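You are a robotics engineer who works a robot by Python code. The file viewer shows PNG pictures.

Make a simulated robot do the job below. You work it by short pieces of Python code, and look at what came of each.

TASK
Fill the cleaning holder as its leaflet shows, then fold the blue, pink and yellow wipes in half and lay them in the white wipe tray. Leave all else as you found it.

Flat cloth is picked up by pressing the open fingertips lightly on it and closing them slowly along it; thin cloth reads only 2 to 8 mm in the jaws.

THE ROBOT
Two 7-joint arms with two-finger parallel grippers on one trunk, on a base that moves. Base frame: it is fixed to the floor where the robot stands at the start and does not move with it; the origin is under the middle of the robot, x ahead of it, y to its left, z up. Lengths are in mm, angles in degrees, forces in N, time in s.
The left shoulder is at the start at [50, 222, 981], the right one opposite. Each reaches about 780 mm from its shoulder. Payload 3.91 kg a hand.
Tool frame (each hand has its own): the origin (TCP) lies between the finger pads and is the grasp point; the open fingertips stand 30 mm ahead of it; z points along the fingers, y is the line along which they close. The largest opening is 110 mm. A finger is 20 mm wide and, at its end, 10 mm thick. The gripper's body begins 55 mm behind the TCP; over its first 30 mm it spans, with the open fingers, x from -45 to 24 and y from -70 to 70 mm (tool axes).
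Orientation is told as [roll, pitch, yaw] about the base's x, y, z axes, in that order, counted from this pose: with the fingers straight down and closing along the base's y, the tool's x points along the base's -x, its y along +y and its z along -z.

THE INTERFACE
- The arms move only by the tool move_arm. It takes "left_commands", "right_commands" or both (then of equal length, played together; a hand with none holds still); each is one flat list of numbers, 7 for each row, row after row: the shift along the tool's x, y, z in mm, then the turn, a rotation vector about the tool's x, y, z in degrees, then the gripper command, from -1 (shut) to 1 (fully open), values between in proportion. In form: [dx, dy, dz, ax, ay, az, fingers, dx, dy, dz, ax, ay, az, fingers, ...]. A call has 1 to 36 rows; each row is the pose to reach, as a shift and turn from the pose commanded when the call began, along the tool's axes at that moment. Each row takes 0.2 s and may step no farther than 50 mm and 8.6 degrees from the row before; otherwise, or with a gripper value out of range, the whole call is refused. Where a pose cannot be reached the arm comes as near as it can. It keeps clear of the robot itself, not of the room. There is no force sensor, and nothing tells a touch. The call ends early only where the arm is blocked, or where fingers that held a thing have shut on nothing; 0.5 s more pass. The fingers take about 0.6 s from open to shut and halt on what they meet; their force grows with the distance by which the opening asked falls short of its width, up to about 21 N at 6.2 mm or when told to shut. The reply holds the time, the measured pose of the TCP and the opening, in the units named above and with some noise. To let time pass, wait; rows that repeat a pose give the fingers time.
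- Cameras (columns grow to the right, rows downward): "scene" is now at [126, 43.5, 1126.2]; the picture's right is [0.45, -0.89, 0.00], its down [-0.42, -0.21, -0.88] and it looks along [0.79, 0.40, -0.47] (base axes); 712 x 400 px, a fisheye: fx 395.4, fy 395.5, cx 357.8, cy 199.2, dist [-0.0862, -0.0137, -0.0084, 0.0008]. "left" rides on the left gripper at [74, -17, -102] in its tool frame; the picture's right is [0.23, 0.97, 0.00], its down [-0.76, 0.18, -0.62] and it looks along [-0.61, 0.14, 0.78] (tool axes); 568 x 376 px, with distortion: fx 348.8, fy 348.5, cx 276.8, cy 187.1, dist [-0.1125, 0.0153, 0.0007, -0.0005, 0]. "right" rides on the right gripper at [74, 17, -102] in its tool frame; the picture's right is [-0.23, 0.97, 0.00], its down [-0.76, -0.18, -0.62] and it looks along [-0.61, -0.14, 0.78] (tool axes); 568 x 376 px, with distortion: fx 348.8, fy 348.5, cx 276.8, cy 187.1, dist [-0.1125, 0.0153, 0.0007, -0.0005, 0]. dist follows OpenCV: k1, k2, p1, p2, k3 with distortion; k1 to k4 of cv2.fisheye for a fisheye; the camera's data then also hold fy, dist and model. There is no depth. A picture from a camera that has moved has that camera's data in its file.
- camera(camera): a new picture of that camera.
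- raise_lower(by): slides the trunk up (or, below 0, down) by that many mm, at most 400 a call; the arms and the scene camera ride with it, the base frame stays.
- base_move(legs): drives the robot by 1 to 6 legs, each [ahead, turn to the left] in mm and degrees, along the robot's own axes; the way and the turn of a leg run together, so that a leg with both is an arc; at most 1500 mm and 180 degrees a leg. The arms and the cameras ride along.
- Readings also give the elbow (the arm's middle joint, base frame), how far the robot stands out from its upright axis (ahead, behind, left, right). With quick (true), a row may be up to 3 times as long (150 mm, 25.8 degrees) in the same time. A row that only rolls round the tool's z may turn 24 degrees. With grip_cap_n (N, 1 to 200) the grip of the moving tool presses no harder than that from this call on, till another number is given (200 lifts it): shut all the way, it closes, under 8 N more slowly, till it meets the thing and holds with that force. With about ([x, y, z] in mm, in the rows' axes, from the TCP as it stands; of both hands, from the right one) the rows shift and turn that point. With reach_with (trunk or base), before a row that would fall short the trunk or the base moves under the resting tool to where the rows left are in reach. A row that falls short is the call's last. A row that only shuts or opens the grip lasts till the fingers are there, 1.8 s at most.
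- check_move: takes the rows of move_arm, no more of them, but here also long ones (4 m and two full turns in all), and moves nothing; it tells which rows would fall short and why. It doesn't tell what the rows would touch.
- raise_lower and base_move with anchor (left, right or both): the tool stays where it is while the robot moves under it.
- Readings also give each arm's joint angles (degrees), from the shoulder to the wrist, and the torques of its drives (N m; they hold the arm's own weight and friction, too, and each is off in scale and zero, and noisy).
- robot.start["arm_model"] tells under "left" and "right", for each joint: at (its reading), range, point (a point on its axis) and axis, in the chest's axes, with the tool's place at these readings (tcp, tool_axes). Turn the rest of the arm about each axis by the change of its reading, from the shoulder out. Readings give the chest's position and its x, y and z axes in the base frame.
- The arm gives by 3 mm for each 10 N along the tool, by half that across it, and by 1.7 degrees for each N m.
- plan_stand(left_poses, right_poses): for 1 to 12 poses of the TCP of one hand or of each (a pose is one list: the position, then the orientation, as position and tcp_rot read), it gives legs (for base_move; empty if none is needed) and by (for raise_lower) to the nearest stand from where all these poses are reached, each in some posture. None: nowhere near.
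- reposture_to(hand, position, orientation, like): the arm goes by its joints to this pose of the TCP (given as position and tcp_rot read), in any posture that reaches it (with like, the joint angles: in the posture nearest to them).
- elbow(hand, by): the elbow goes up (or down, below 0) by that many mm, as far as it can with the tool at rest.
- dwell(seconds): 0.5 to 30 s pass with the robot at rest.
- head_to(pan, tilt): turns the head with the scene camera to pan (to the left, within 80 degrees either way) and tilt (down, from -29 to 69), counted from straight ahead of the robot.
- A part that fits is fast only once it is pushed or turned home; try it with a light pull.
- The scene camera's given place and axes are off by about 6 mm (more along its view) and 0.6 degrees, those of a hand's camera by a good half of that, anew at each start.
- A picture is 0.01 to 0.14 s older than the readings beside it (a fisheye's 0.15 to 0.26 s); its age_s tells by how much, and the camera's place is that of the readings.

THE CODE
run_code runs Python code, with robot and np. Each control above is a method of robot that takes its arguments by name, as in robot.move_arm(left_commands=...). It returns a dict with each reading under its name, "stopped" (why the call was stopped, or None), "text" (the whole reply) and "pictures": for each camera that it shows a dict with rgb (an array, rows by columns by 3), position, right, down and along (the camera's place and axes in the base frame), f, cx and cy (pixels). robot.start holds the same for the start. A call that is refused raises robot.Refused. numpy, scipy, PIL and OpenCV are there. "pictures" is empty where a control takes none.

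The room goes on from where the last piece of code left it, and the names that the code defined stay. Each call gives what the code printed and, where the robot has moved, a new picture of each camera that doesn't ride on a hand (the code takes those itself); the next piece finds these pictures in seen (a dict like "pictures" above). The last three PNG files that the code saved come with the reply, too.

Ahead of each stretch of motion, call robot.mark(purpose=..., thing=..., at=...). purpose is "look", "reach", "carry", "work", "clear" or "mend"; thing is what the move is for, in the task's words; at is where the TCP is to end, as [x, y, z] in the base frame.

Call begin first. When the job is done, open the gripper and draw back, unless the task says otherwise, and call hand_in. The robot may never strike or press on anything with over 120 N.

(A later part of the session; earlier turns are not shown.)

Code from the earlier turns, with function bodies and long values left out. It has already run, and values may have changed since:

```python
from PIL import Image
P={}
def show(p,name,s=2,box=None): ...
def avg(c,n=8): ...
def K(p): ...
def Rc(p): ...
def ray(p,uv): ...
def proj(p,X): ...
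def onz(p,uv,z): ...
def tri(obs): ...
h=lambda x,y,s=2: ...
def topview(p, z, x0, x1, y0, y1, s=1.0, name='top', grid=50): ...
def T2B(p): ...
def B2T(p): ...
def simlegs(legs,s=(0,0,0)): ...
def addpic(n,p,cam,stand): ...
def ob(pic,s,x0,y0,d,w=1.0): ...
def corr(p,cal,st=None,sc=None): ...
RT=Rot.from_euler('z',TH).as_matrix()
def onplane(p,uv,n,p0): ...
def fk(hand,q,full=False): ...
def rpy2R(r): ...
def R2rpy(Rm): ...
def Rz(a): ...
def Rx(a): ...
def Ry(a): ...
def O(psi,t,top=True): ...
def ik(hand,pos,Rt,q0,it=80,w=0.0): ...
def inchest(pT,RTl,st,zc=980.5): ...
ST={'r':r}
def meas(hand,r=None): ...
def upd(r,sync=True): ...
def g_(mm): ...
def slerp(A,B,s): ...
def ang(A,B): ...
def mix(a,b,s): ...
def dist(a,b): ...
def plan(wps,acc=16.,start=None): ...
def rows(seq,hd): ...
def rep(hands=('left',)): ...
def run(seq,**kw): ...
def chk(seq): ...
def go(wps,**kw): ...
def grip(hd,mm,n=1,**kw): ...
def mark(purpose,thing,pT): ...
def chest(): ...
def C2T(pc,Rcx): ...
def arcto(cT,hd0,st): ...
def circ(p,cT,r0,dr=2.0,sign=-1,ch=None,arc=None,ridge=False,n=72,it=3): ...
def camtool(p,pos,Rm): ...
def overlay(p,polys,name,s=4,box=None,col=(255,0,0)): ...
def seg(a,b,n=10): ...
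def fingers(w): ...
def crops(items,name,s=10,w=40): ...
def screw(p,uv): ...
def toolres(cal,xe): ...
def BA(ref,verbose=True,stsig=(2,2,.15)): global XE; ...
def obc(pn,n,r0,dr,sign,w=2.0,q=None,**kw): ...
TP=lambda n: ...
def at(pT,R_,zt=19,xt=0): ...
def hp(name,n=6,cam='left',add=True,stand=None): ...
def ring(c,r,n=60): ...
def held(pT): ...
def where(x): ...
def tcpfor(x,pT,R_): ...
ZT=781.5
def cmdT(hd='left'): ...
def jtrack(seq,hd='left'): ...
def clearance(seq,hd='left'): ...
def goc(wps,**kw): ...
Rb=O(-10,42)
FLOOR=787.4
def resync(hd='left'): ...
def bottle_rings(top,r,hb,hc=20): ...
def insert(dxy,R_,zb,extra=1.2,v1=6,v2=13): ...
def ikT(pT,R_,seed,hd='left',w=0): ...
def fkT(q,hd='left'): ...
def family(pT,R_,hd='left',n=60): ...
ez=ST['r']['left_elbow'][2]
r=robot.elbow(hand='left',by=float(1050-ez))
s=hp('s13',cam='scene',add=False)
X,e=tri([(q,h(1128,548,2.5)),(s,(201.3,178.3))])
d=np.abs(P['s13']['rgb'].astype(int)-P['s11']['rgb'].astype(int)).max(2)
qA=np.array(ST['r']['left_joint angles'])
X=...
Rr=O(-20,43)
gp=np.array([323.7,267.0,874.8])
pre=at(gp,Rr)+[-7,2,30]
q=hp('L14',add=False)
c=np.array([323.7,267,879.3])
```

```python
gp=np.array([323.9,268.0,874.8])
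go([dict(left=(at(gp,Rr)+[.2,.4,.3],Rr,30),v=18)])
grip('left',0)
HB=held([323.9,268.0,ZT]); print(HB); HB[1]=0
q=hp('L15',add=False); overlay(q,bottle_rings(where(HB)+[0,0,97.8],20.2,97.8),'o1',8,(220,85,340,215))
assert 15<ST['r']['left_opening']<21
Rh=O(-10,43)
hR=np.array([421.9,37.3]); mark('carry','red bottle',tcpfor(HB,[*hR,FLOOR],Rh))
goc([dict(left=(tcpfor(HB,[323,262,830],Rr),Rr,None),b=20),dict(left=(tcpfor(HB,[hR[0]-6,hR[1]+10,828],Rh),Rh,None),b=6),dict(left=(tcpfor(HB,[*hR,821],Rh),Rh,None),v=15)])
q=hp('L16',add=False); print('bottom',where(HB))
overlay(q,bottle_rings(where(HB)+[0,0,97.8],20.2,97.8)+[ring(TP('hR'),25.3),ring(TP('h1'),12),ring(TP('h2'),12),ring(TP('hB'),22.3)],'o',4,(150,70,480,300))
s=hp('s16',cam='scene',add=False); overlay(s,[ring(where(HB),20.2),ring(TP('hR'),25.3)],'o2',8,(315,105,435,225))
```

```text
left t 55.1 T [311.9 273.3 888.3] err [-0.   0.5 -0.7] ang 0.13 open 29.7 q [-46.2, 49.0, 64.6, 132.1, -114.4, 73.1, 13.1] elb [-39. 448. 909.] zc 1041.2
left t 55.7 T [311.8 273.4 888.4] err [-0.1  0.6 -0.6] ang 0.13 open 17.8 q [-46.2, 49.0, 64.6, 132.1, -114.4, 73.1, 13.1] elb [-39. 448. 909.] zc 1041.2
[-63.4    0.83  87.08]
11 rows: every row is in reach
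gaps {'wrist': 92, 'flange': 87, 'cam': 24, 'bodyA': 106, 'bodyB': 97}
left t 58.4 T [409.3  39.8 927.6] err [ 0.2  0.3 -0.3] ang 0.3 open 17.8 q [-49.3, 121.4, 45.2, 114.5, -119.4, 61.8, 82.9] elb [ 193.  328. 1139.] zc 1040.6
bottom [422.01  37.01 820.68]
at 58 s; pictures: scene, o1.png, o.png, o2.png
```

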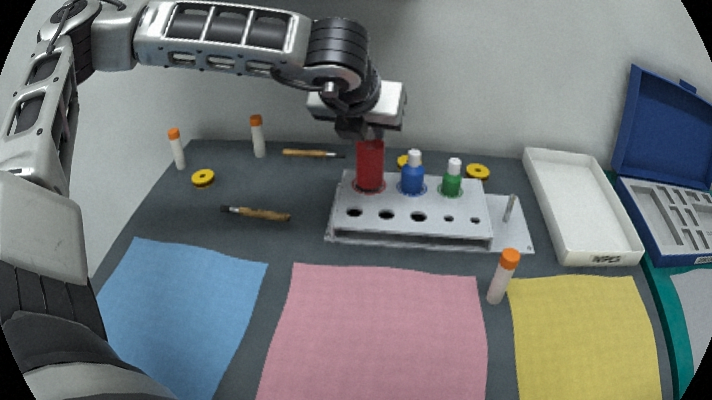

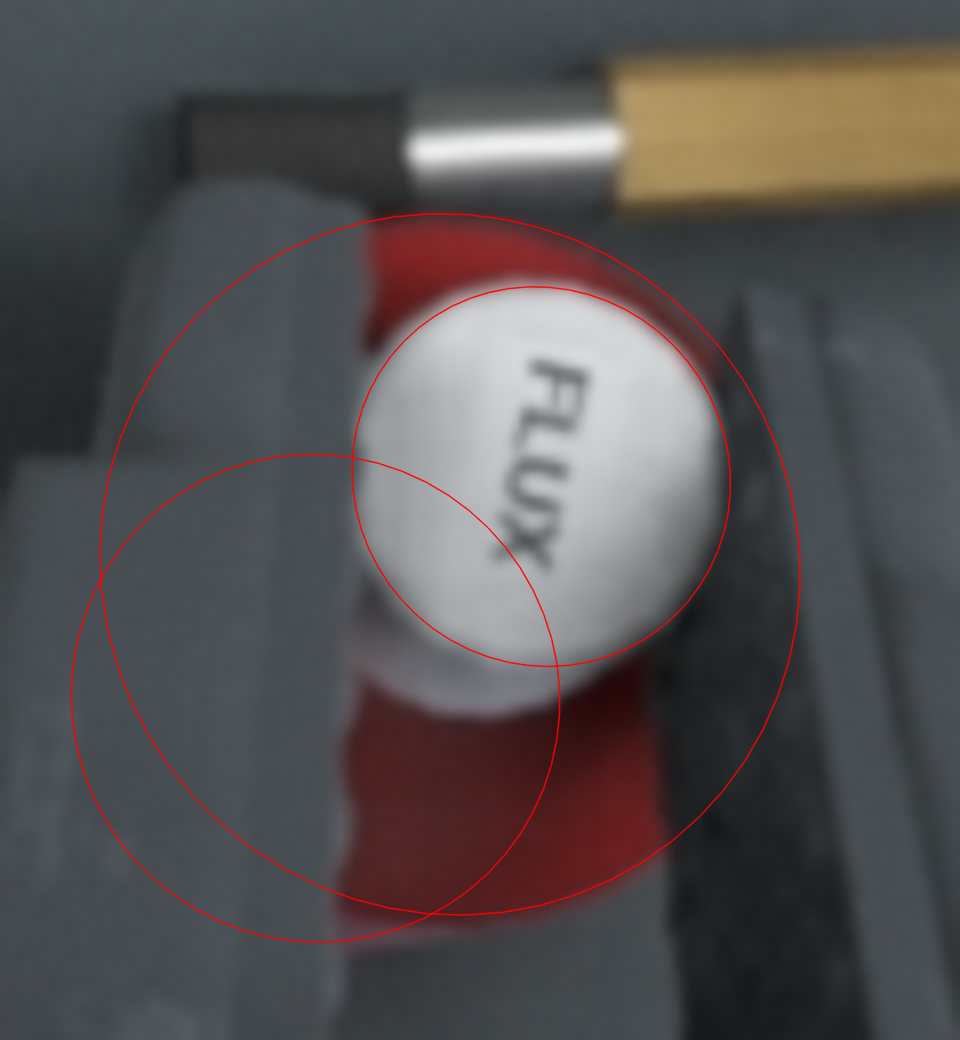

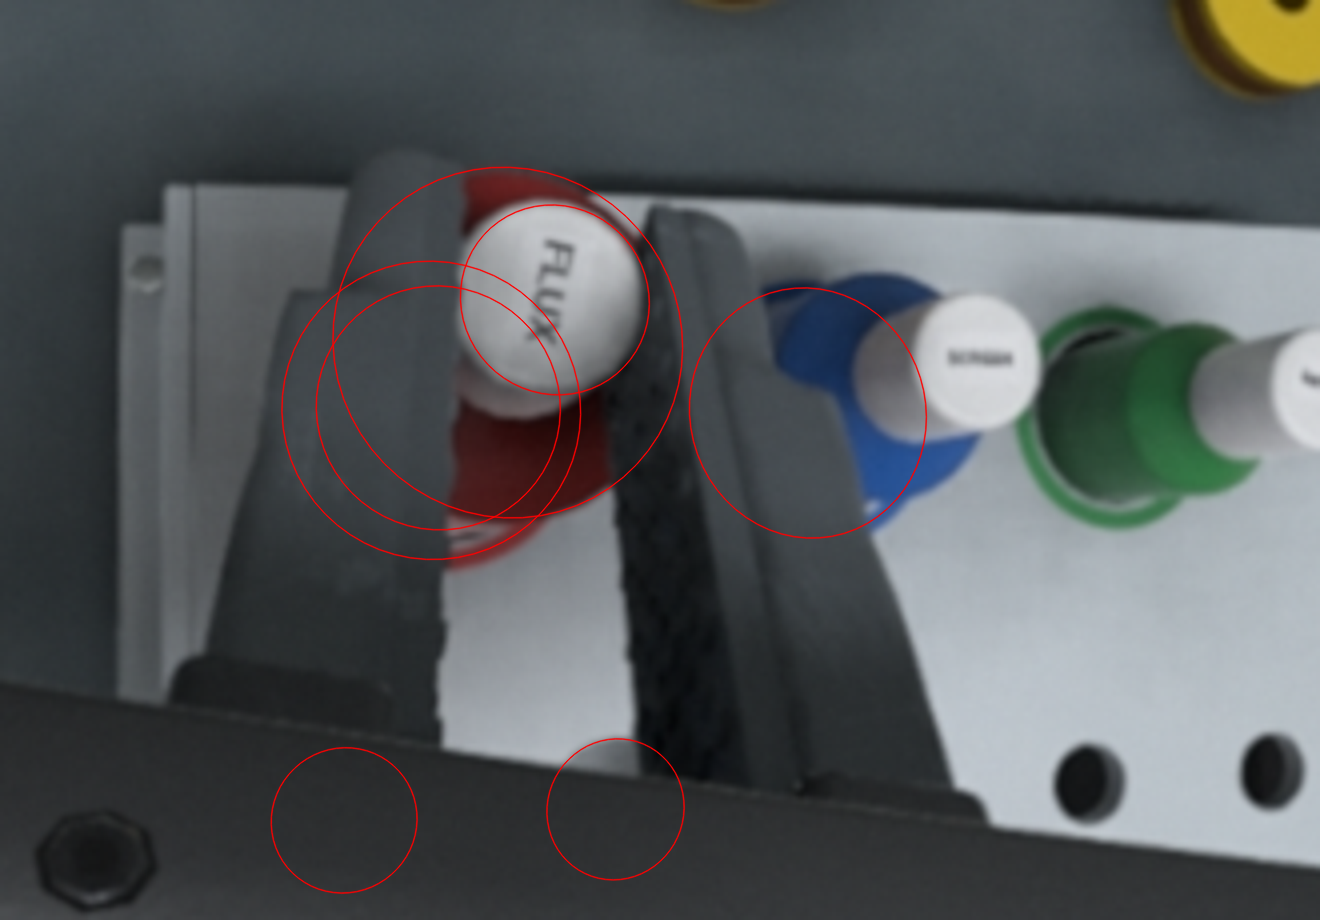

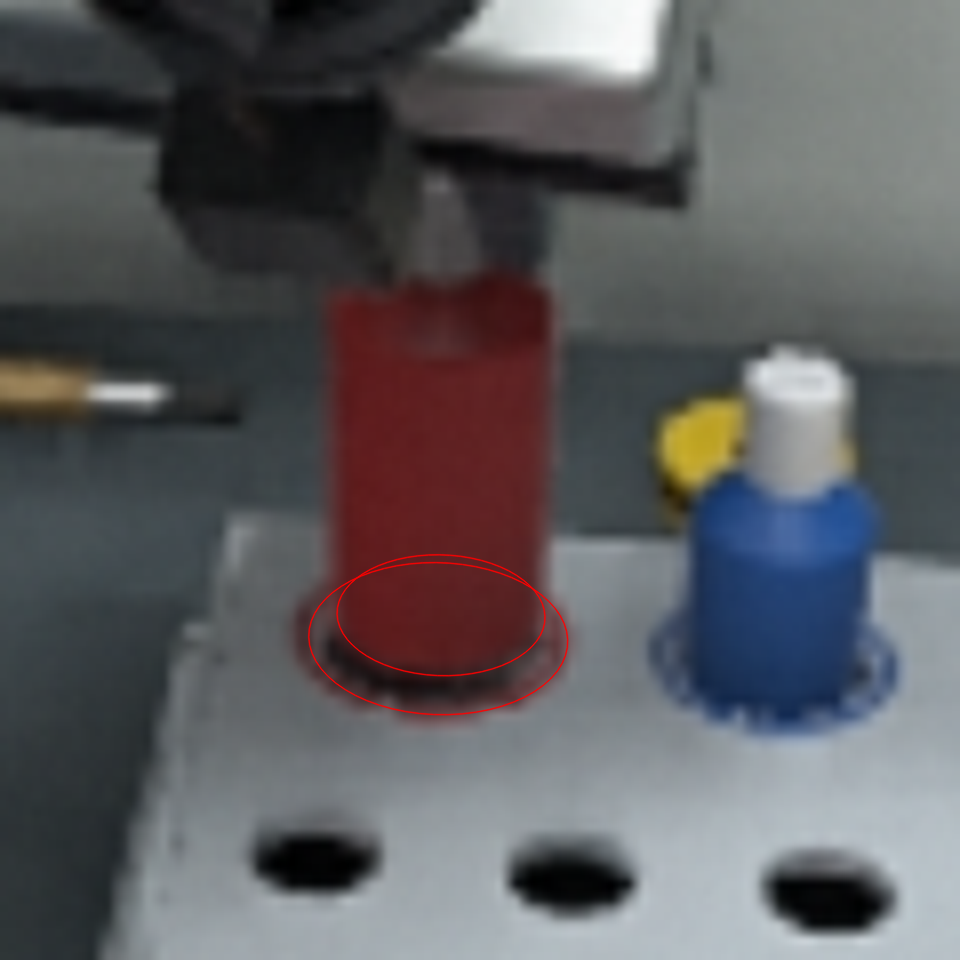

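```python
addpic('L16',P['L16'],'left',2); print(TP('h4'),TP('h5')); obc('L16','h4',7.2,2,1); obc('L16','h5',7.2,2,1)
insert([-.2,0],Rh,FLOOR)
q=hp('L17',add=False); overlay(q,bottle_rings(where(HB)+[0,0,97.8],20.2,97.8)+[ring(TP('hR'),25.3)],'o',4,(150,70,480,300))
```

```text
[354.23 -83.48 815.05] [ 354.28 -123.21  815.07]
L16 h4 [354.2  -83.41 815.05] r 7.29 e 0.1 72
L16 h5 [ 354.31 -123.43  815.07] r 7.22 e 0.01 72
left t 59.5 T [408.8  39.3 894.3] err [-0.1 -0.3  0.9] ang 0.26 open 17.8 q [-51.4, 123.4, 40.3, 114.7, -124.9, 57.7, 89.2] elb [ 198.  318. 1138.] zc 1041.3
bottom [421.71  36.58 787.4 ]
at 60 s; pictures: scene, o.png
```

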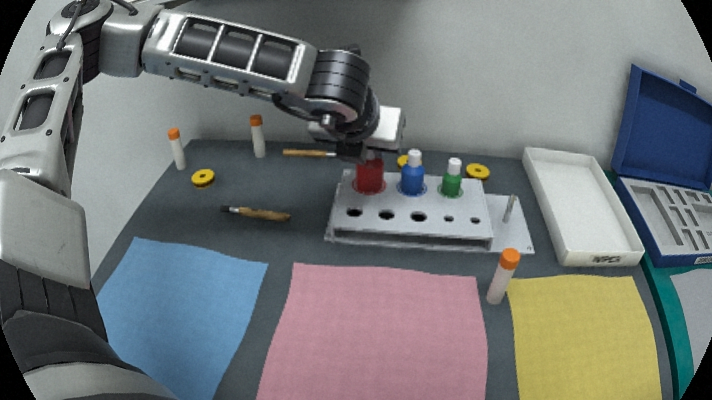

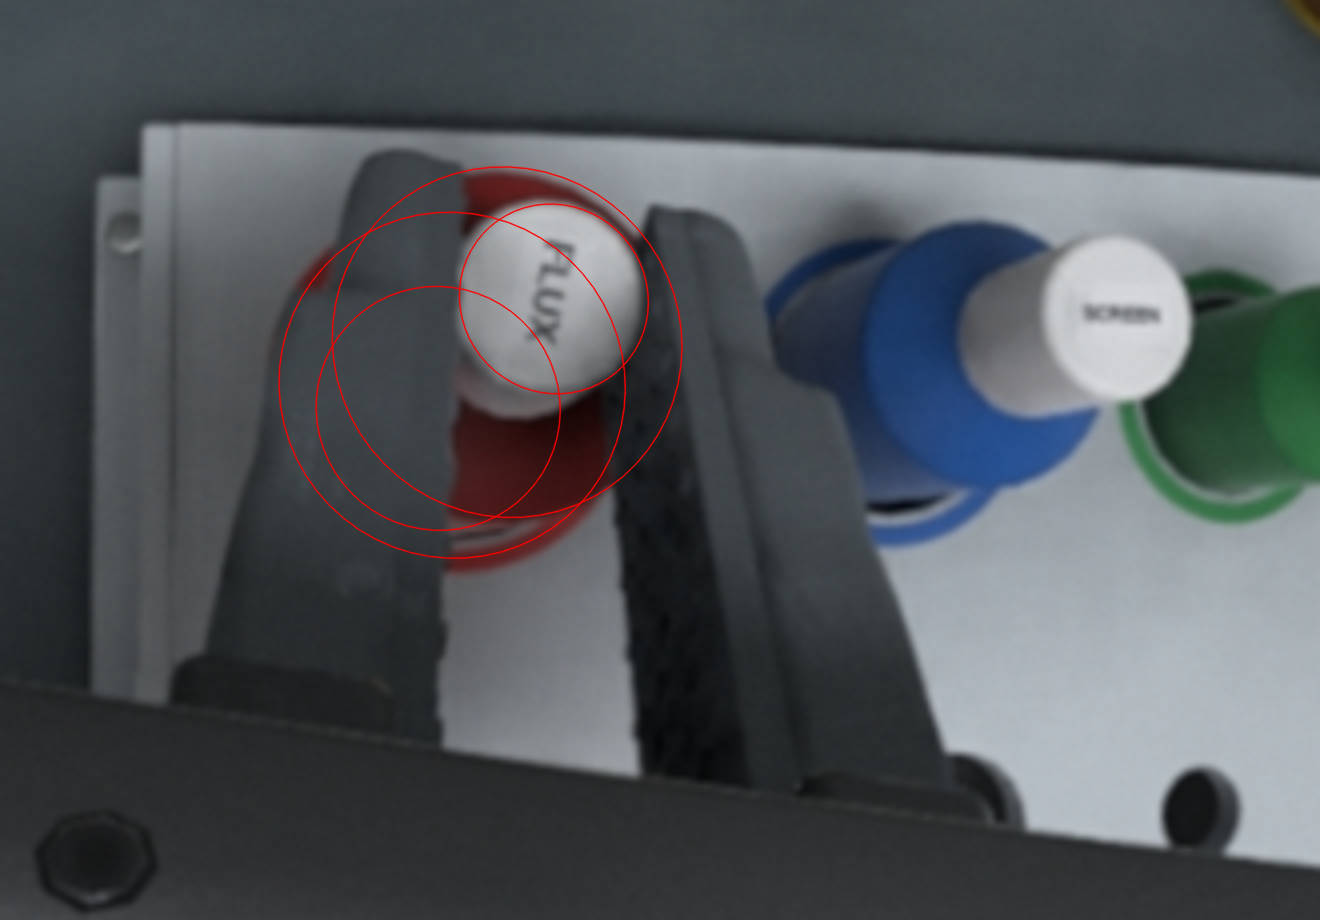

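```python
Rt2=O(-10,43); t2=TP('t2'); gp=t2+[0,0,-5.5]; pre=at(gp,Rt2)+[-10,2,28]
qc=np.array(ST['r']['left_joint angles'])
for A in ([385,45,935],[380,110,930],[390,170,925],[410,210,920]):
  qA,e,_=ikT(np.array(A,float),Rh,qc)
  for B in (pre,pre+[-50,-10,15]):
    fam=[q_ for q_ in family(B,Rt2,n=80) if q_[5]>0 and q_[4]<0 and 55<q_[0]<125 and q_[1]<100]
    fam=sorted(fam,key=lambda q:q[0]); fam=[fam[0],fam[len(fam)//2],fam[-1]]
    for q_ in fam:
        path=[fkT(qA+(q_-qA)*s_) for s_ in np.linspace(0,1,21)]; X=np.array([p[0] for p in path])
        d=B-A; dev=np.linalg.norm(np.cross(X-A,d),axis=1).max()/np.linalg.norm(d)
        print(A,qA.round(0),'->',B.round(0),q_.round(0),'elb',path[-1][2][3].round(0),'dev',round(dev),'zmin',X[:,2].min().round(0),end=' ')
        clearance([{'left':(T2B(p[0]),RT@p[1],0)} for p in path])
```

```text
[385, 45, 935] [ -44.  121.   41.  120. -119.   64.   86.] -> [519. 264. 902.] [  81.   86.  -80.   87. -109.   51.   27.] elb [ 134.  417. 1038.] dev 80 zmin 900.0 gaps {'wrist': 28, 'flange': 29, 'cam': -28, 'bodyA': 44, 'bodyB': 44}
[385, 45, 935] [ -44.  121.   41.  120. -119.   64.   86.] -> [519. 264. 902.] [ 101.   86. -102.   87. -108.   50.   28.] elb [ 134.  417. 1045.] dev 87 zmin 893.0 gaps {'wrist': 28, 'flange': 33, 'cam': -28, 'bodyA': 45, 'bodyB': 47}
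[385, 45, 935] [ -44.  121.   41.  120. -119.   64.   86.] -> [519. 264. 902.] [ 110.   86. -112.   87. -107.   49.   28.] elb [ 134.  417. 1048.] dev 89 zmin 889.0 gaps {'wrist': 28, 'flange': 34, 'cam': -27, 'bodyA': 46, 'bodyB': 48}
[385, 45, 935] [ -44.  121.   41.  120. -119.   64.   86.] -> [469. 254. 917.] [  84.   93.  -81.  102. -112.   55.   35.] elb [ 102.  438. 1044.] dev 65 zmin 917.0 gaps {'wrist': 51, 'flange': 39, 'cam': -19, 'bodyA': 50, 'bodyB': 49}
[385, 45, 935] [ -44.  121.   41.  120. -119.   64.   86.] -> [469. 254. 917.] [ 104.   93. -100.  102. -113.   56.   35.] elb [ 103.  438. 1038.] dev 74 zmin 916.0 gaps {'wrist': 51, 'flange': 39, 'cam': -20, 'bodyA': 48, 'bodyB': 48}
[385, 45, 935] [ -44.  121.   41.  120. -119.   64.   86.] -> [469. 254. 917.] [ 117.   94. -113.  102. -113.   57.   34.] elb [ 103.  438. 1035.] dev 79 zmin 913.0 gaps {'wrist': 51, 'flange': 39, 'cam': -23, 'bodyA': 46, 'bodyB': 48}
[380, 110, 930] [ -35.  104.   35.  125. -122.   66.   74.] -> [519. 264. 902.] [  81.   86.  -80.   87. -109.   51.   27.] elb [ 134.  417. 1038.] dev 33 zmin 899.0 gaps {'wrist': 28, 'flange': 57, 'cam': 11, 'bodyA': 85, 'bodyB': 84}
[380, 110, 930] [ -35.  104.   35.  125. -122.   66.   74.] -> [519. 264. 902.] [ 101.   86. -102.   87. -108.   50.   28.] elb [ 134.  417. 1045.] dev 36 zmin 894.0 gaps {'wrist': 28, 'flange': 60, 'cam': 14, 'bodyA': 88, 'bodyB': 88}
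[380, 110, 930] [ -35.  104.   35.  125. -122.   66.   74.] -> [519. 264. 902.] [ 110.   86. -112.   87. -107.   49.   28.] elb [ 134.  417. 1048.] dev 37 zmin 890.0 gaps {'wrist': 28, 'flange': 60, 'cam': 15, 'bodyA': 90, 'bodyB': 89}
[380, 110, 930] [ -35.  104.   35.  125. -122.   66.   74.] -> [469. 254. 917.] [  84.   93.  -81.  102. -112.   55.   35.] elb [ 102.  438. 1044.] dev 25 zmin 917.0 gaps {'wrist': 51, 'flange': 56, 'cam': 6, 'bodyA': 84, 'bodyB': 80}
[380, 110, 930] [ -35.  104.   35.  125. -122.   66.   74.] -> [469. 254. 917.] [ 104.   93. -100.  102. -113.   56.   35.] elb [ 103.  438. 1038.] dev 30 zmin 917.0 gaps {'wrist': 51, 'flange': 56, 'cam': 5, 'bodyA': 84, 'bodyB': 80}
[380, 110, 930] [ -35.  104.   35.  125. -122.   66.   74.] -> [469. 254. 917.] [ 117.   94. -113.  102. -113.   57.   34.] elb [ 103.  438. 1035.] dev 34 zmin 916.0 gaps {'wrist': 51, 'flange': 56, 'cam': 5, 'bodyA': 84, 'bodyB': 80}
[390, 170, 925] [ -28.   86.   34.  124. -123.   71.   55.] -> [519. 264. 902.] [  81.   86.  -80.   87. -109.   51.   27.] elb [ 134.  417. 1038.] dev 20 zmin 898.0 gaps {'wrist': 28, 'flange': 60, 'cam': 32, 'bodyA': 102, 'bodyB': 102}
[390, 170, 925] [ -28.   86.   34.  124. -123.   71.   55.] -> [519. 264. 902.] [ 101.   86. -102.   87. -108.   50.   28.] elb [ 134.  417. 1045.] dev 26 zmin 896.0 gaps {'wrist': 28, 'flange': 60, 'cam': 34, 'bodyA': 102, 'bodyB': 102}
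[390, 170, 925] [ -28.   86.   34.  124. -123.   71.   55.] -> [519. 264. 902.] [ 110.   86. -112.   87. -107.   49.   28.] elb [ 134.  417. 1048.] dev 30 zmin 895.0 gaps {'wrist': 28, 'flange': 60, 'cam': 35, 'bodyA': 102, 'bodyB': 102}
[390, 170, 925] [ -28.   86.   34.  124. -123.   71.   55.] -> [469. 254. 917.] [  84.   93.  -81.  102. -112.   55.   35.] elb [ 102.  438. 1044.] dev 20 zmin 917.0 gaps {'wrist': 51, 'flange': 56, 'cam': 19, 'bodyA': 89, 'bodyB': 84}
[390, 170, 925] [ -28.   86.   34.  124. -123.   71.   55.] -> [469. 254. 917.] [ 104.   93. -100.  102. -113.   56.   35.] elb [ 103.  438. 1038.] dev 20 zmin 917.0 gaps {'wrist': 51, 'flange': 55, 'cam': 16, 'bodyA': 87, 'bodyB': 81}
[390, 170, 925] [ -28.   86.   34.  124. -123.   71.   55.] -> [469. 254. 917.] [ 117.   94. -113.  102. -113.   57.   34.] elb [ 103.  438. 1035.] dev 20 zmin 917.0 gaps {'wrist': 51, 'flange': 54, 'cam': 13, 'bodyA': 86, 'bodyB': 78}
[410, 210, 920] [ -27.   79.   37.  118. -123.   71.   43.] -> [519. 264. 902.] [  81.   86.  -80.   87. -109.   51.   27.] elb [ 134.  417. 1038.] dev 44 zmin 898.0 gaps {'wrist': 28, 'flange': 60, 'cam': 31, 'bodyA': 102, 'bodyB': 102}
[410, 210, 920] [ -27.   79.   37.  118. -123.   71.   43.] -> [519. 264. 902.] [ 101.   86. -102.   87. -108.   50.   28.] elb [ 134.  417. 1045.] dev 54 zmin 897.0 gaps {'wrist': 28, 'flange': 59, 'cam': 31, 'bodyA': 102, 'bodyB': 102}
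[410, 210, 920] [ -27.   79.   37.  118. -123.   71.   43.] -> [519. 264. 902.] [ 110.   86. -112.   87. -107.   49.   28.] elb [ 134.  417. 1048.] dev 59 zmin 897.0 gaps {'wrist': 28, 'flange': 59, 'cam': 31, 'bodyA': 102, 'bodyB': 102}
[410, 210, 920] [ -27.   79.   37.  118. -123.   71.   43.] -> [469. 254. 917.] [  84.   93.  -81.  102. -112.   55.   35.] elb [ 102.  438. 1044.] dev 45 zmin 917.0 gaps {'wrist': 49, 'flange': 53, 'cam': 18, 'bodyA': 87, 'bodyB': 80}
[410, 210, 920] [ -27.   79.   37.  118. -123.   71.   43.] -> [469. 254. 917.] [ 104.   93. -100.  102. -113.   56.   35.] elb [ 103.  438. 1038.] dev 49 zmin 917.0 gaps {'wrist': 47, 'flange': 50, 'cam': 13, 'bodyA': 84, 'bodyB': 75}
[410, 210, 920] [ -27.   79.   37.  118. -123.   71.   43.] -> [469. 254. 917.] [ 117.   94. -113.  102. -113.   57.   34.] elb [ 103.  438. 1035.] dev 50 zmin 917.0 gaps {'wrist': 46, 'flange': 48, 'cam': 9, 'bodyA': 81, 'bodyB': 71}
at 60 s; pictures: none, as the robot has not moved
```

```python
mark('clear','red bottle',cmdT()+[-30,0,30])
grip('left',38)
mark('reach','tube',at(gp,Rt2))
A=np.array([370,155,922.]); B=np.array([440,215,912.])
goc([dict(left=(cmdT()+[-28,4,30],Rh,38),b=18),dict(left=(A,Rt2,44))])
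qA=np.array(ST['r']['left_joint angles'])
q_,e,_=ikT(B,Rt2,[85,90,-80,105,-112,56,40]); print(q_,e)
path=[fkT(qA+(q_-qA)*s_) for s_ in np.linspace(0,1,21)]; X=np.array([p[0] for p in path]); print(X.min(0),X.max(0))
g=clearance([{'left':(T2B(p[0]),RT@p[1],0)} for p in path])
if g>15 and X[:,2].min()>885 and 60<q_[0]<120:
    r=upd(robot.reposture_to(hand='left',position=[float(x) for x in T2B(B)],orientation=[float(x) for x in R2rpy(RT@Rt2)],like=[float(x) for x in q_])); rep()
    goc([dict(left=(pre,Rt2,44))])
    q=hp('L18',add=False)
    def tube_rings(top): top=np.array(top); return [ring(top,11.3),ring(top+[0,0,-14],11.3),ring(top+[0,0,-83.5],10.3)]
    overlay(q,tube_rings(t2),'o',8,(215,90,335,210))
```

```text
left t 60.1 T [408.8  39.3 893.2] err [-0.1 -0.3 -0.2] ang 0.15 open 38.0 q [-51.6, 123.4, 40.3, 114.8, -125.0, 57.7, 89.3] elb [ 199.  318. 1138.] zc 1041.1
7 rows: every row is in reach
gaps {'wrist': 112, 'flange': 110, 'cam': 48, 'bodyA': 129, 'bodyB': 121}
left t 61.9 T [369.7 155.  921.6] err [-0.3  0.  -0.4] ang 0.32 open 42.6 q [-28.7, 87.0, 34.4, 128.6, -125.2, 72.6, 60.3] elb [ 111.  433. 1029.] zc 1041.2
[  83.31   92.93  -81.68  111.07 -118.42   58.63   45.88] 8.848404998908217e-06
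[369.76 152.93 912.  ] [439.99 215.   921.82]
gaps {'wrist': 75, 'flange': 76, 'cam': 27, 'bodyA': 105, 'bodyB': 98}
left t 66.3 T [440.4 215.2 912.4] err [0. 0. 0.] ang 0.0 open 42.6 q [-67.6, 87.1, 71.1, 110.8, -118.3, 60.7, 44.3] elb [ 105.  437. 1033.] zc 1037.6
5 rows: every row is in reach
gaps {'wrist': 28, 'flange': 58, 'cam': 32, 'bodyA': 99, 'bodyB': 96}
left t 67.9 T [518.7 264.  901.6] err [ 0.   0.3 -0. ] ang 0.28 open 42.6 q [-54.3, 95.0, 51.6, 87.4, -106.4, 48.1, 29.1] elb [ 134.  417. 1053.] zc 1038.6
at 68 s; pictures: scene, o.png
```

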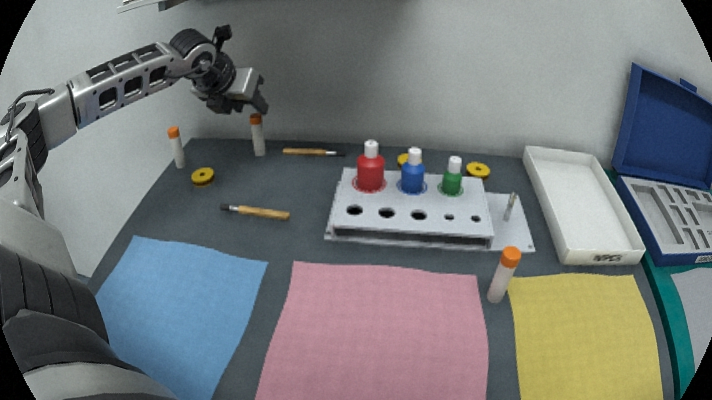

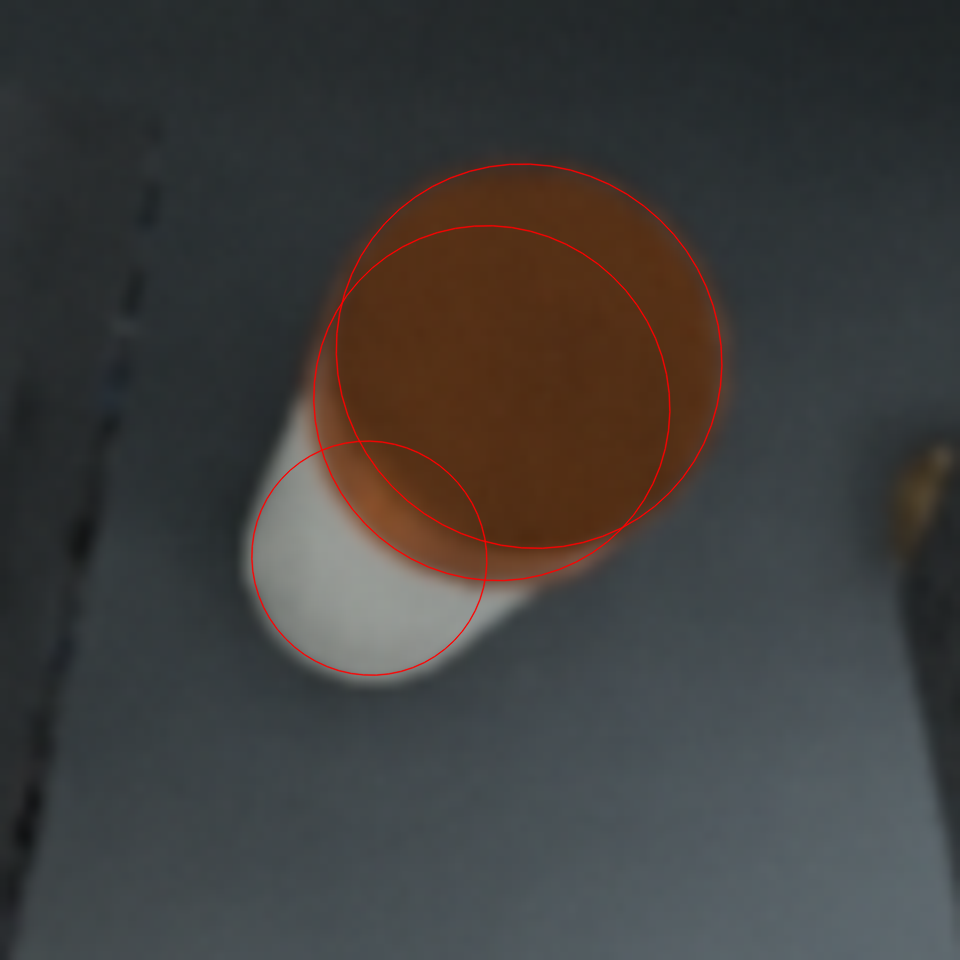

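```python
def tube_rings(top): top=np.array(top); return [ring(top,11.6),ring(top+[0,0,-15],11.6),ring(top+[0,0,-83.5],10.9)]
c=t2+[-.2,0,0]; gp=c+[0,0,-7]
go([dict(left=(at(gp,Rt2)+[0,-.2,.2],Rt2,34),v=18)])
grip('left',0)
HB=held([c[0],c[1],ZT]); print(HB); HB[1]=0
q=hp('L19',add=False); overlay(q,tube_rings(where(HB)+[0,0,83.6]),'o1',8,(220,85,340,215))
assert 19<ST['r']['left_opening']<26
h2=TP('h2')[:2]; mark('carry','tube',tcpfor(HB,[*h2,FLOOR],Rt2))
goc([dict(left=(tcpfor(HB,[530,255,812],Rt2),Rt2,None),b=14),dict(left=(tcpfor(HB,[372,120,832],Rt2),Rt2,None),b=40),dict(left=(tcpfor(HB,[h2[0]-1,h2[1]+10,830],Rt2),Rt2,None),b=7),dict(left=(tcpfor(HB,[*h2,821],Rt2),Rt2,None),v=15)])
def holes_check(q,names):
    d=[]
    for n in names:
        r0=12 if n in('h1','h2','h3') else 7.25
        c_,r_,e,k=circ(q,TP(n),r0,2,1); print(n,(c_-TP(n)).round(2),round(r_,2),round(e,2),k); d.append((c_-TP(n))[:2])
    return np.mean(d,0)
q=hp('L20',add=False); print('bottom',where(HB),h2); holes_check(q,['h1','h4','h5'])
overlay(q,tube_rings(where(HB)+[0,0,83.6])+[ring(TP('h1'),12),ring(TP('h2'),12),ring(TP('h3'),12)],'o',5,(120,70,420,250))
s=hp('s20',cam='scene',add=False); overlay(s,[ring(where(HB),11),ring(TP('h2'),12),ring(TP('h1'),12)],'o2',10,(335,140,435,235))
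```

```text
left t 68.8 T [528.3 261.6 872.1] err [-0.2  0.2 -0.2] ang 0.3 open 34.0 q [-50.1, 99.0, 38.7, 84.5, -104.5, 39.6, 31.8] elb [ 145.  407. 1064.] zc 1038.4
left t 69.3 T [528.3 261.6 872.2] err [-0.2  0.2 -0.1] ang 0.3 open 22.1 q [-50.2, 99.0, 38.8, 84.5, -104.6, 39.7, 31.8] elb [ 145.  407. 1064.] zc 1038.3
[-52.36   0.1   75.22]
13 rows: every row is in reach
gaps {'wrist': 31, 'flange': 58, 'cam': 32, 'bodyA': 98, 'bodyB': 96}
left t 72.4 T [341.6   8.8 911.8] err [ 0.3 -0.1  0.1] ang 0.28 open 22.1 q [-51.1, 126.9, 47.4, 126.0, -122.9, 69.8, 98.5] elb [ 202.  302. 1147.] zc 1037.9
bottom [354.44   6.71 821.08] [354.14   6.63]
h1 [-0.33 -0.31  0.  ] 11.79 0.1 72
h4 [-0.13  0.21  0.  ] 7.35 0.09 72
h5 [-0.12 -0.1   0.  ] 7.29 0.01 72
at 72 s; pictures: scene, o1.png, o.png, o2.png
```

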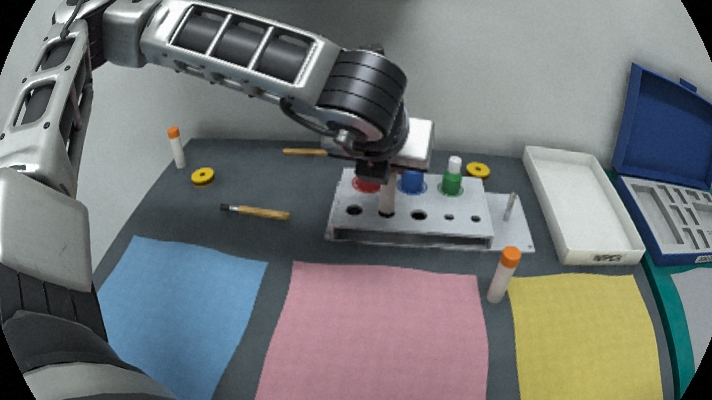

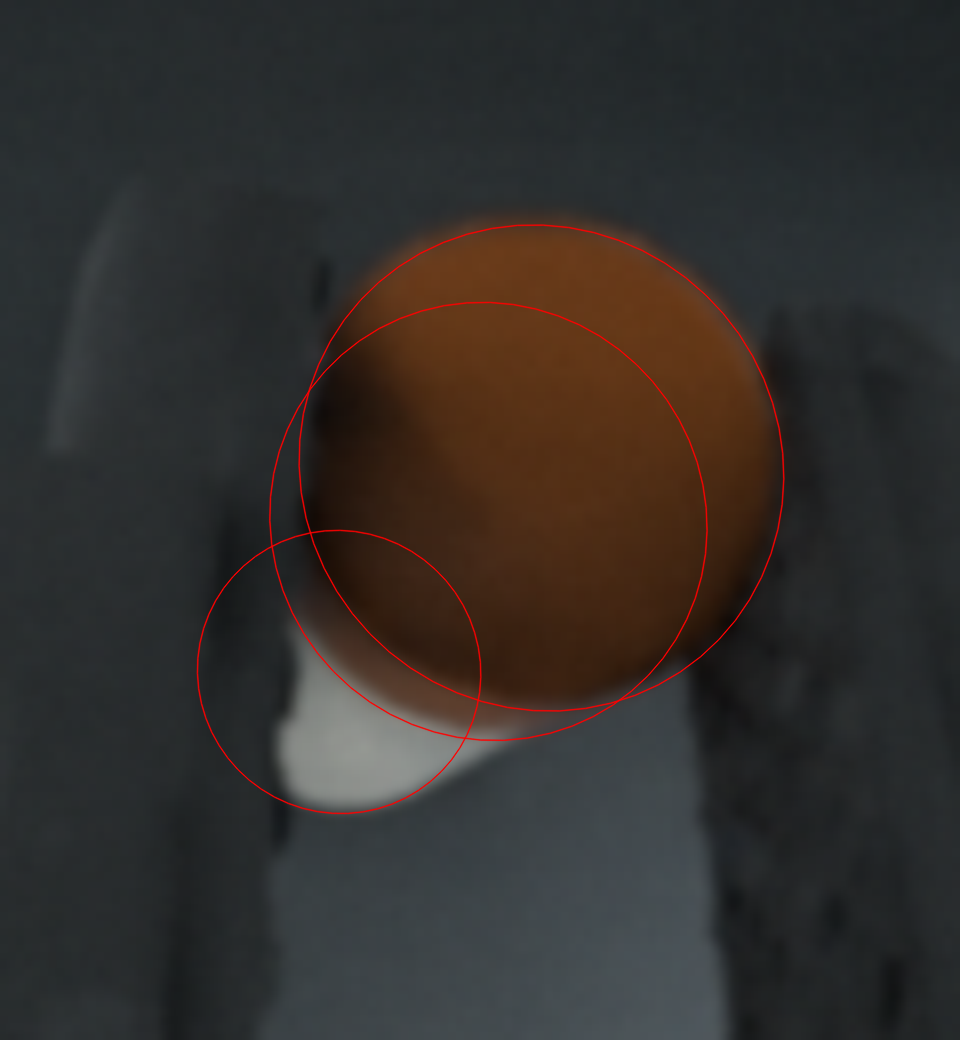

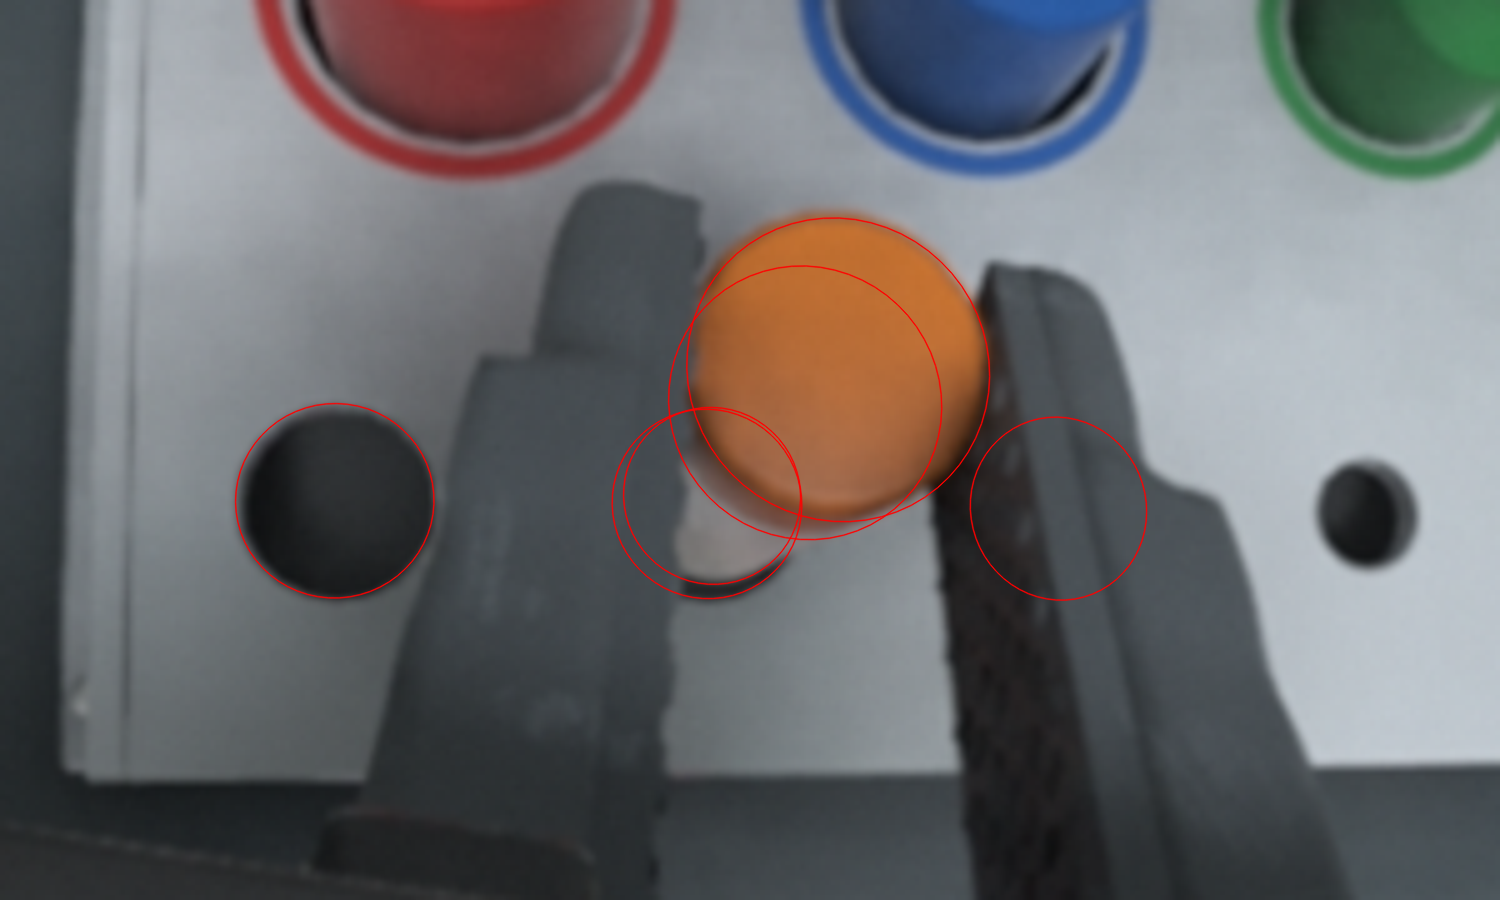

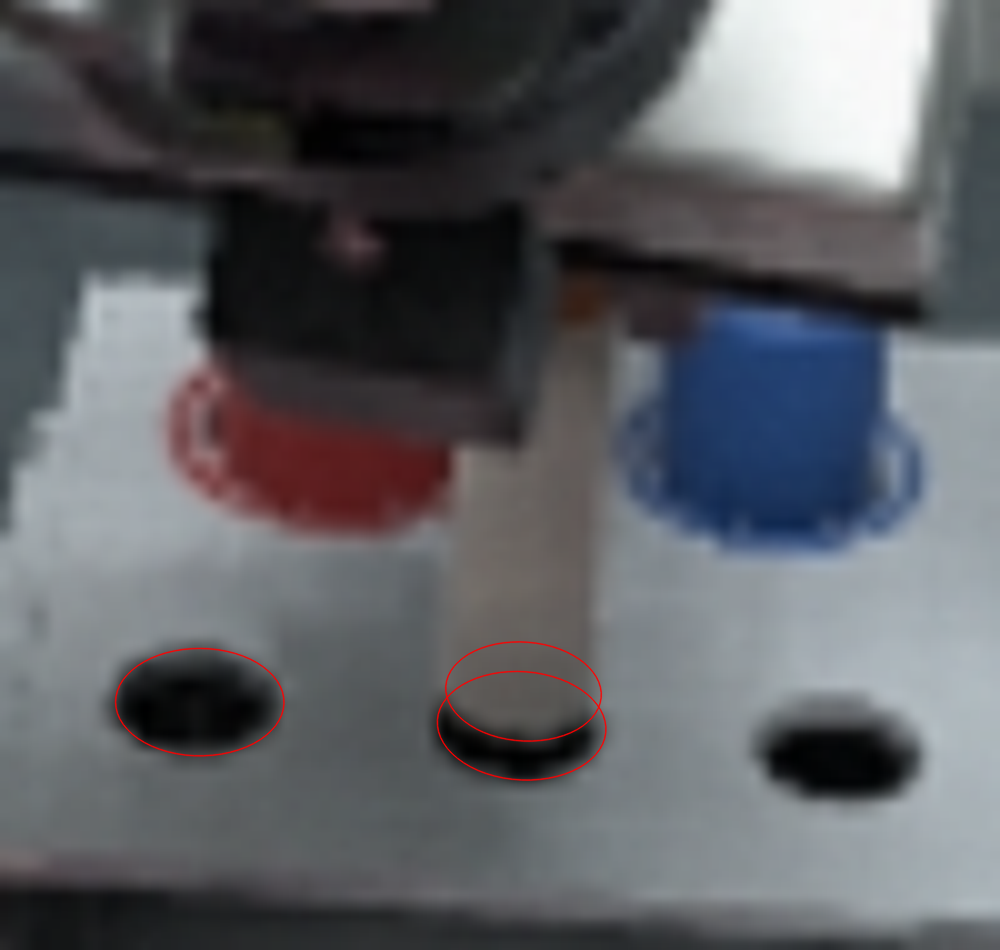

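```python
insert([-.8,-.15],Rt2,FLOOR)
q=hp('L21',add=False); overlay(q,tube_rings(where(HB)+[0,0,83.6])+[ring(TP('h2'),12)],'o',5,(120,70,420,250))
```

```text
left t 73.5 T [341.    8.4 878.2] err [ 0.5 -0.4  1.4] ang 0.3 open 22.1 q [-52.2, 130.4, 40.8, 126.0, -128.5, 65.7, 105.7] elb [ 208.  286. 1149.] zc 1037.1
bottom [354.04   6.38 787.5 ]
at 74 s; pictures: scene, o.png
```

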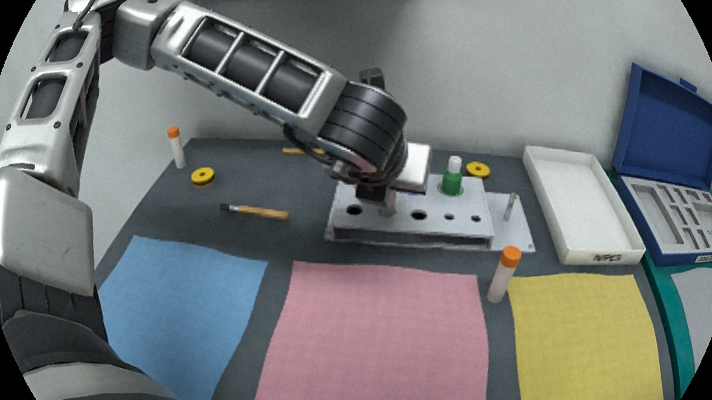

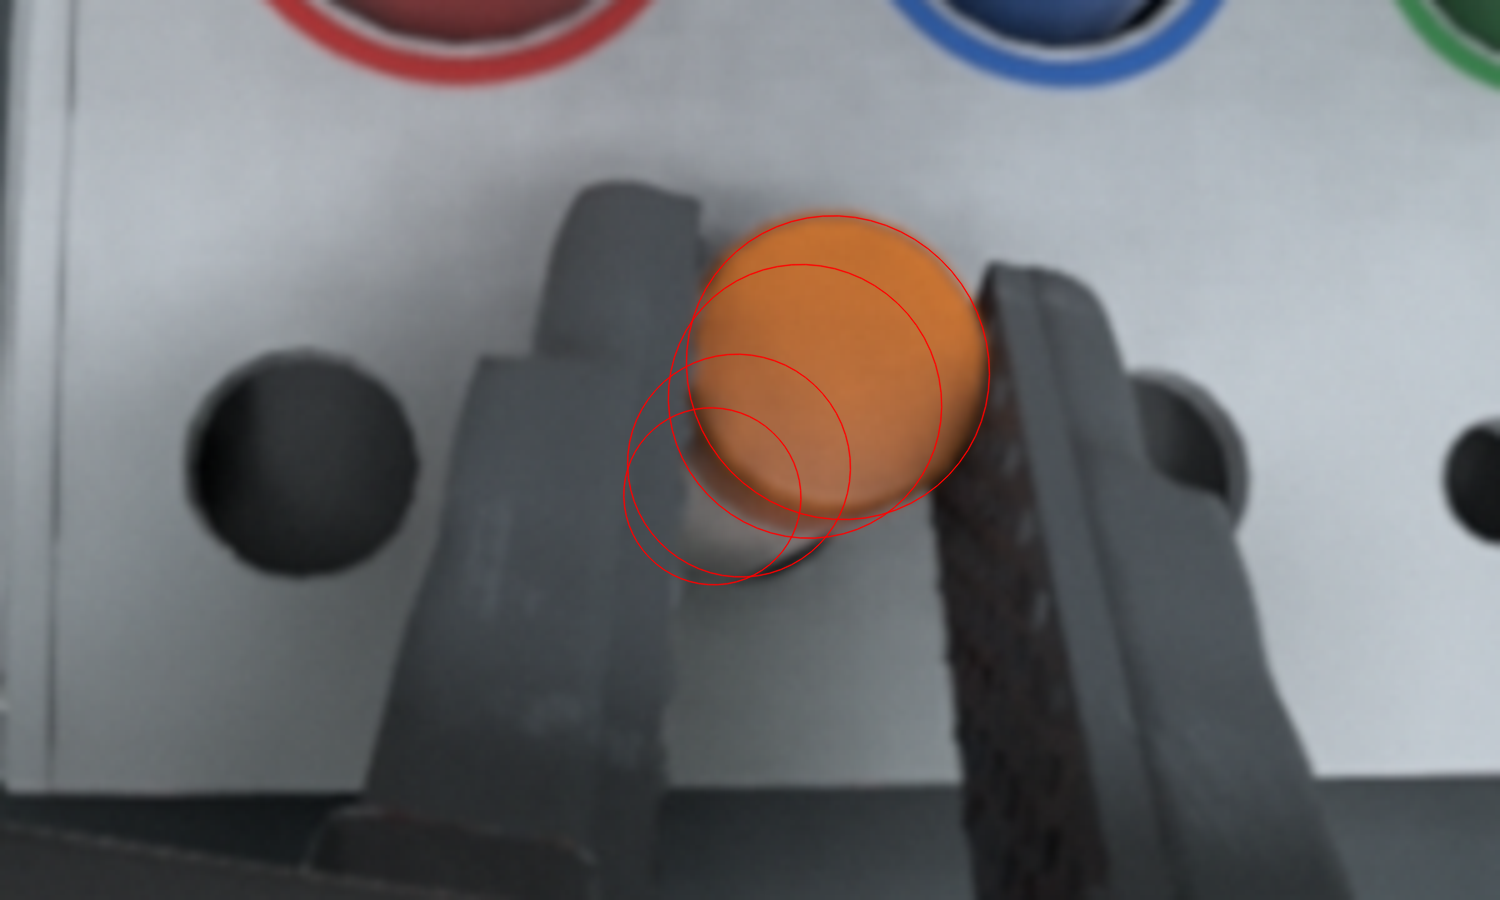

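```python
mark('clear','tube',cmdT()+[-25,0,30])
grip('left',36)
Rt1=O(5,43); t1=TP('t1'); gp=t1+[0,0,-7]; pre=at(gp,Rt1)+[-10,-1,30]
mark('reach','tube',at(gp,Rt1))
goc([dict(left=(cmdT()+[-18,3,36],Rt2,36),b=16),dict(left=(np.array([375,170,912.]),O(-5,43),44),b=60),dict(left=(pre,Rt1,44))])
q=hp('L22',add=False); print(t1,circ(q,t1,11.6,3,-1,ch=[1,0,-1],arc=(-100,40)))
overlay(q,tube_rings(t1),'o',8,(215,90,335,210))
```

```text
left t 74.1 T [340.7   8.4 876.3] err [ 0.2 -0.3 -0.5] ang 0.31 open 36.0 q [-52.5, 130.3, 40.7, 126.1, -129.1, 65.6, 106.2] elb [ 208.  287. 1148.] zc 1037.1
14 rows: every row is in reach
gaps {'wrist': 65, 'flange': 71, 'cam': 39, 'bodyA': 104, 'bodyB': 106}
left t 77.5 T [464.1 414.  901.5] err [-0.7  0.1 -0.6] ang 0.33 open 42.2 q [-27.0, 68.3, 50.1, 90.1, -122.9, 68.9, 17.5] elb [ 64. 442. 947.] zc 1038.5
[487.62 415.94 865.18] (array([486.89, 415.52, 865.18]), np.float64(11.52406849999374), np.float64(0.003259494753248937), 72)
at 78 s; pictures: scene, o.png
```

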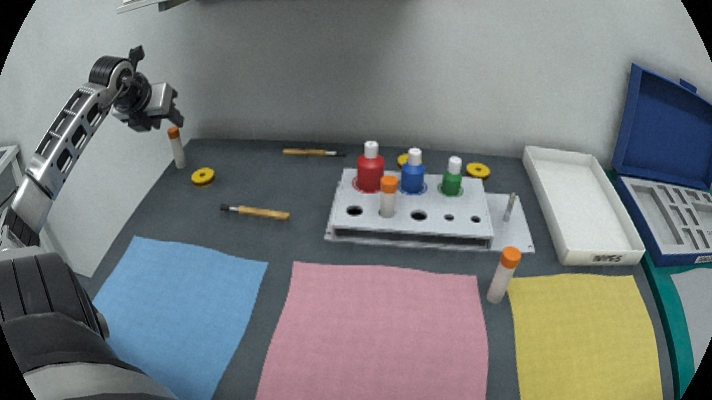

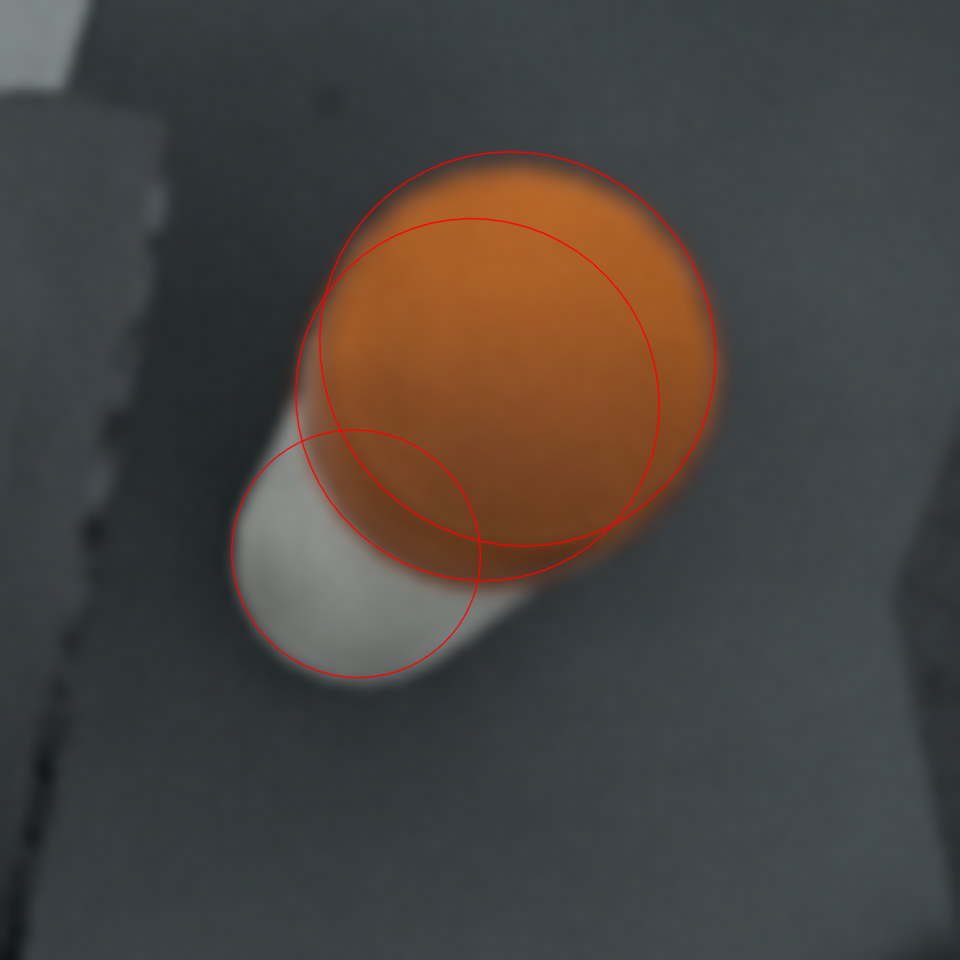

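```python
c=np.array([486.9,415.5,865.1]); gp=c+[0,0,-7]
go([dict(left=(at(gp,Rt1)+[.4,0,.4],Rt1,34),v=18)])
grip('left',0)
HB=held([c[0],c[1],ZT]); print(HB); HB[1]=0
assert 19<ST['r']['left_opening']<26
h1=TP('h1')[:2]+[-.7,-.1]; mark('carry','tube',tcpfor(HB,[*h1,FLOOR],Rt2))
goc([dict(left=(tcpfor(HB,[480,410,815],Rt1),Rt1,None),b=16),dict(left=(tcpfor(HB,[h1[0]+4,h1[1]+14,832],Rt2),Rt2,None),b=9),dict(left=(tcpfor(HB,[*h1,821],Rt2),Rt2,None),v=15)])
q=hp('L23',add=False); print('bottom',where(HB),TP('h1')); holes_check(q,['h3','h4'])
overlay(q,tube_rings(where(HB)+[0,0,83.6])+[ring(TP('h1'),12),ring(TP('h2'),12),ring(TP('h3'),12),ring(TP('hR'),25.3)],'o',5,(170,70,470,250))
s=hp('s23',cam='scene',add=False); overlay(s,[ring(where(HB),11),ring(TP('h3'),12),ring(TP('h1'),12)],'o2',10,(325,140,435,235))
```

```text
left t 78.6 T [473.3 414.6 872.1] err [-1.1  0.2 -0.3] ang 0.32 open 33.7 q [-26.3, 68.3, 44.5, 87.3, -123.2, 63.3, 18.1] elb [ 65. 441. 945.] zc 1038.6
left t 79.1 T [473.4 414.5 871.8] err [-1.   0.1 -0.6] ang 0.29 open 22.1 q [-26.3, 68.3, 44.4, 87.3, -123.2, 63.2, 18.2] elb [ 65. 441. 945.] zc 1038.6
[-51.67  -0.14  75.29]
13 rows: every row is in reach
gaps {'wrist': 64, 'flange': 70, 'cam': 34, 'bodyA': 101, 'bodyB': 103}
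left t 82.3 T [339.6  54.2 910.8] err [-0.3 -0.6 -0.5] ang 0.08 open 22.1 q [-40.2, 118.9, 35.8, 130.9, -124.5, 66.4, 94.6] elb [ 176.  347. 1144.] zc 1037.1
bottom [352.94  51.73 820.5 ] [353.99  52.59 815.03]
h3 [-0.23  0.25  0.  ] 11.78 0.1 72
h4 [-0.12  0.51  0.  ] 7.29 0.01 72
at 82 s; pictures: scene, o.png, o2.png
```

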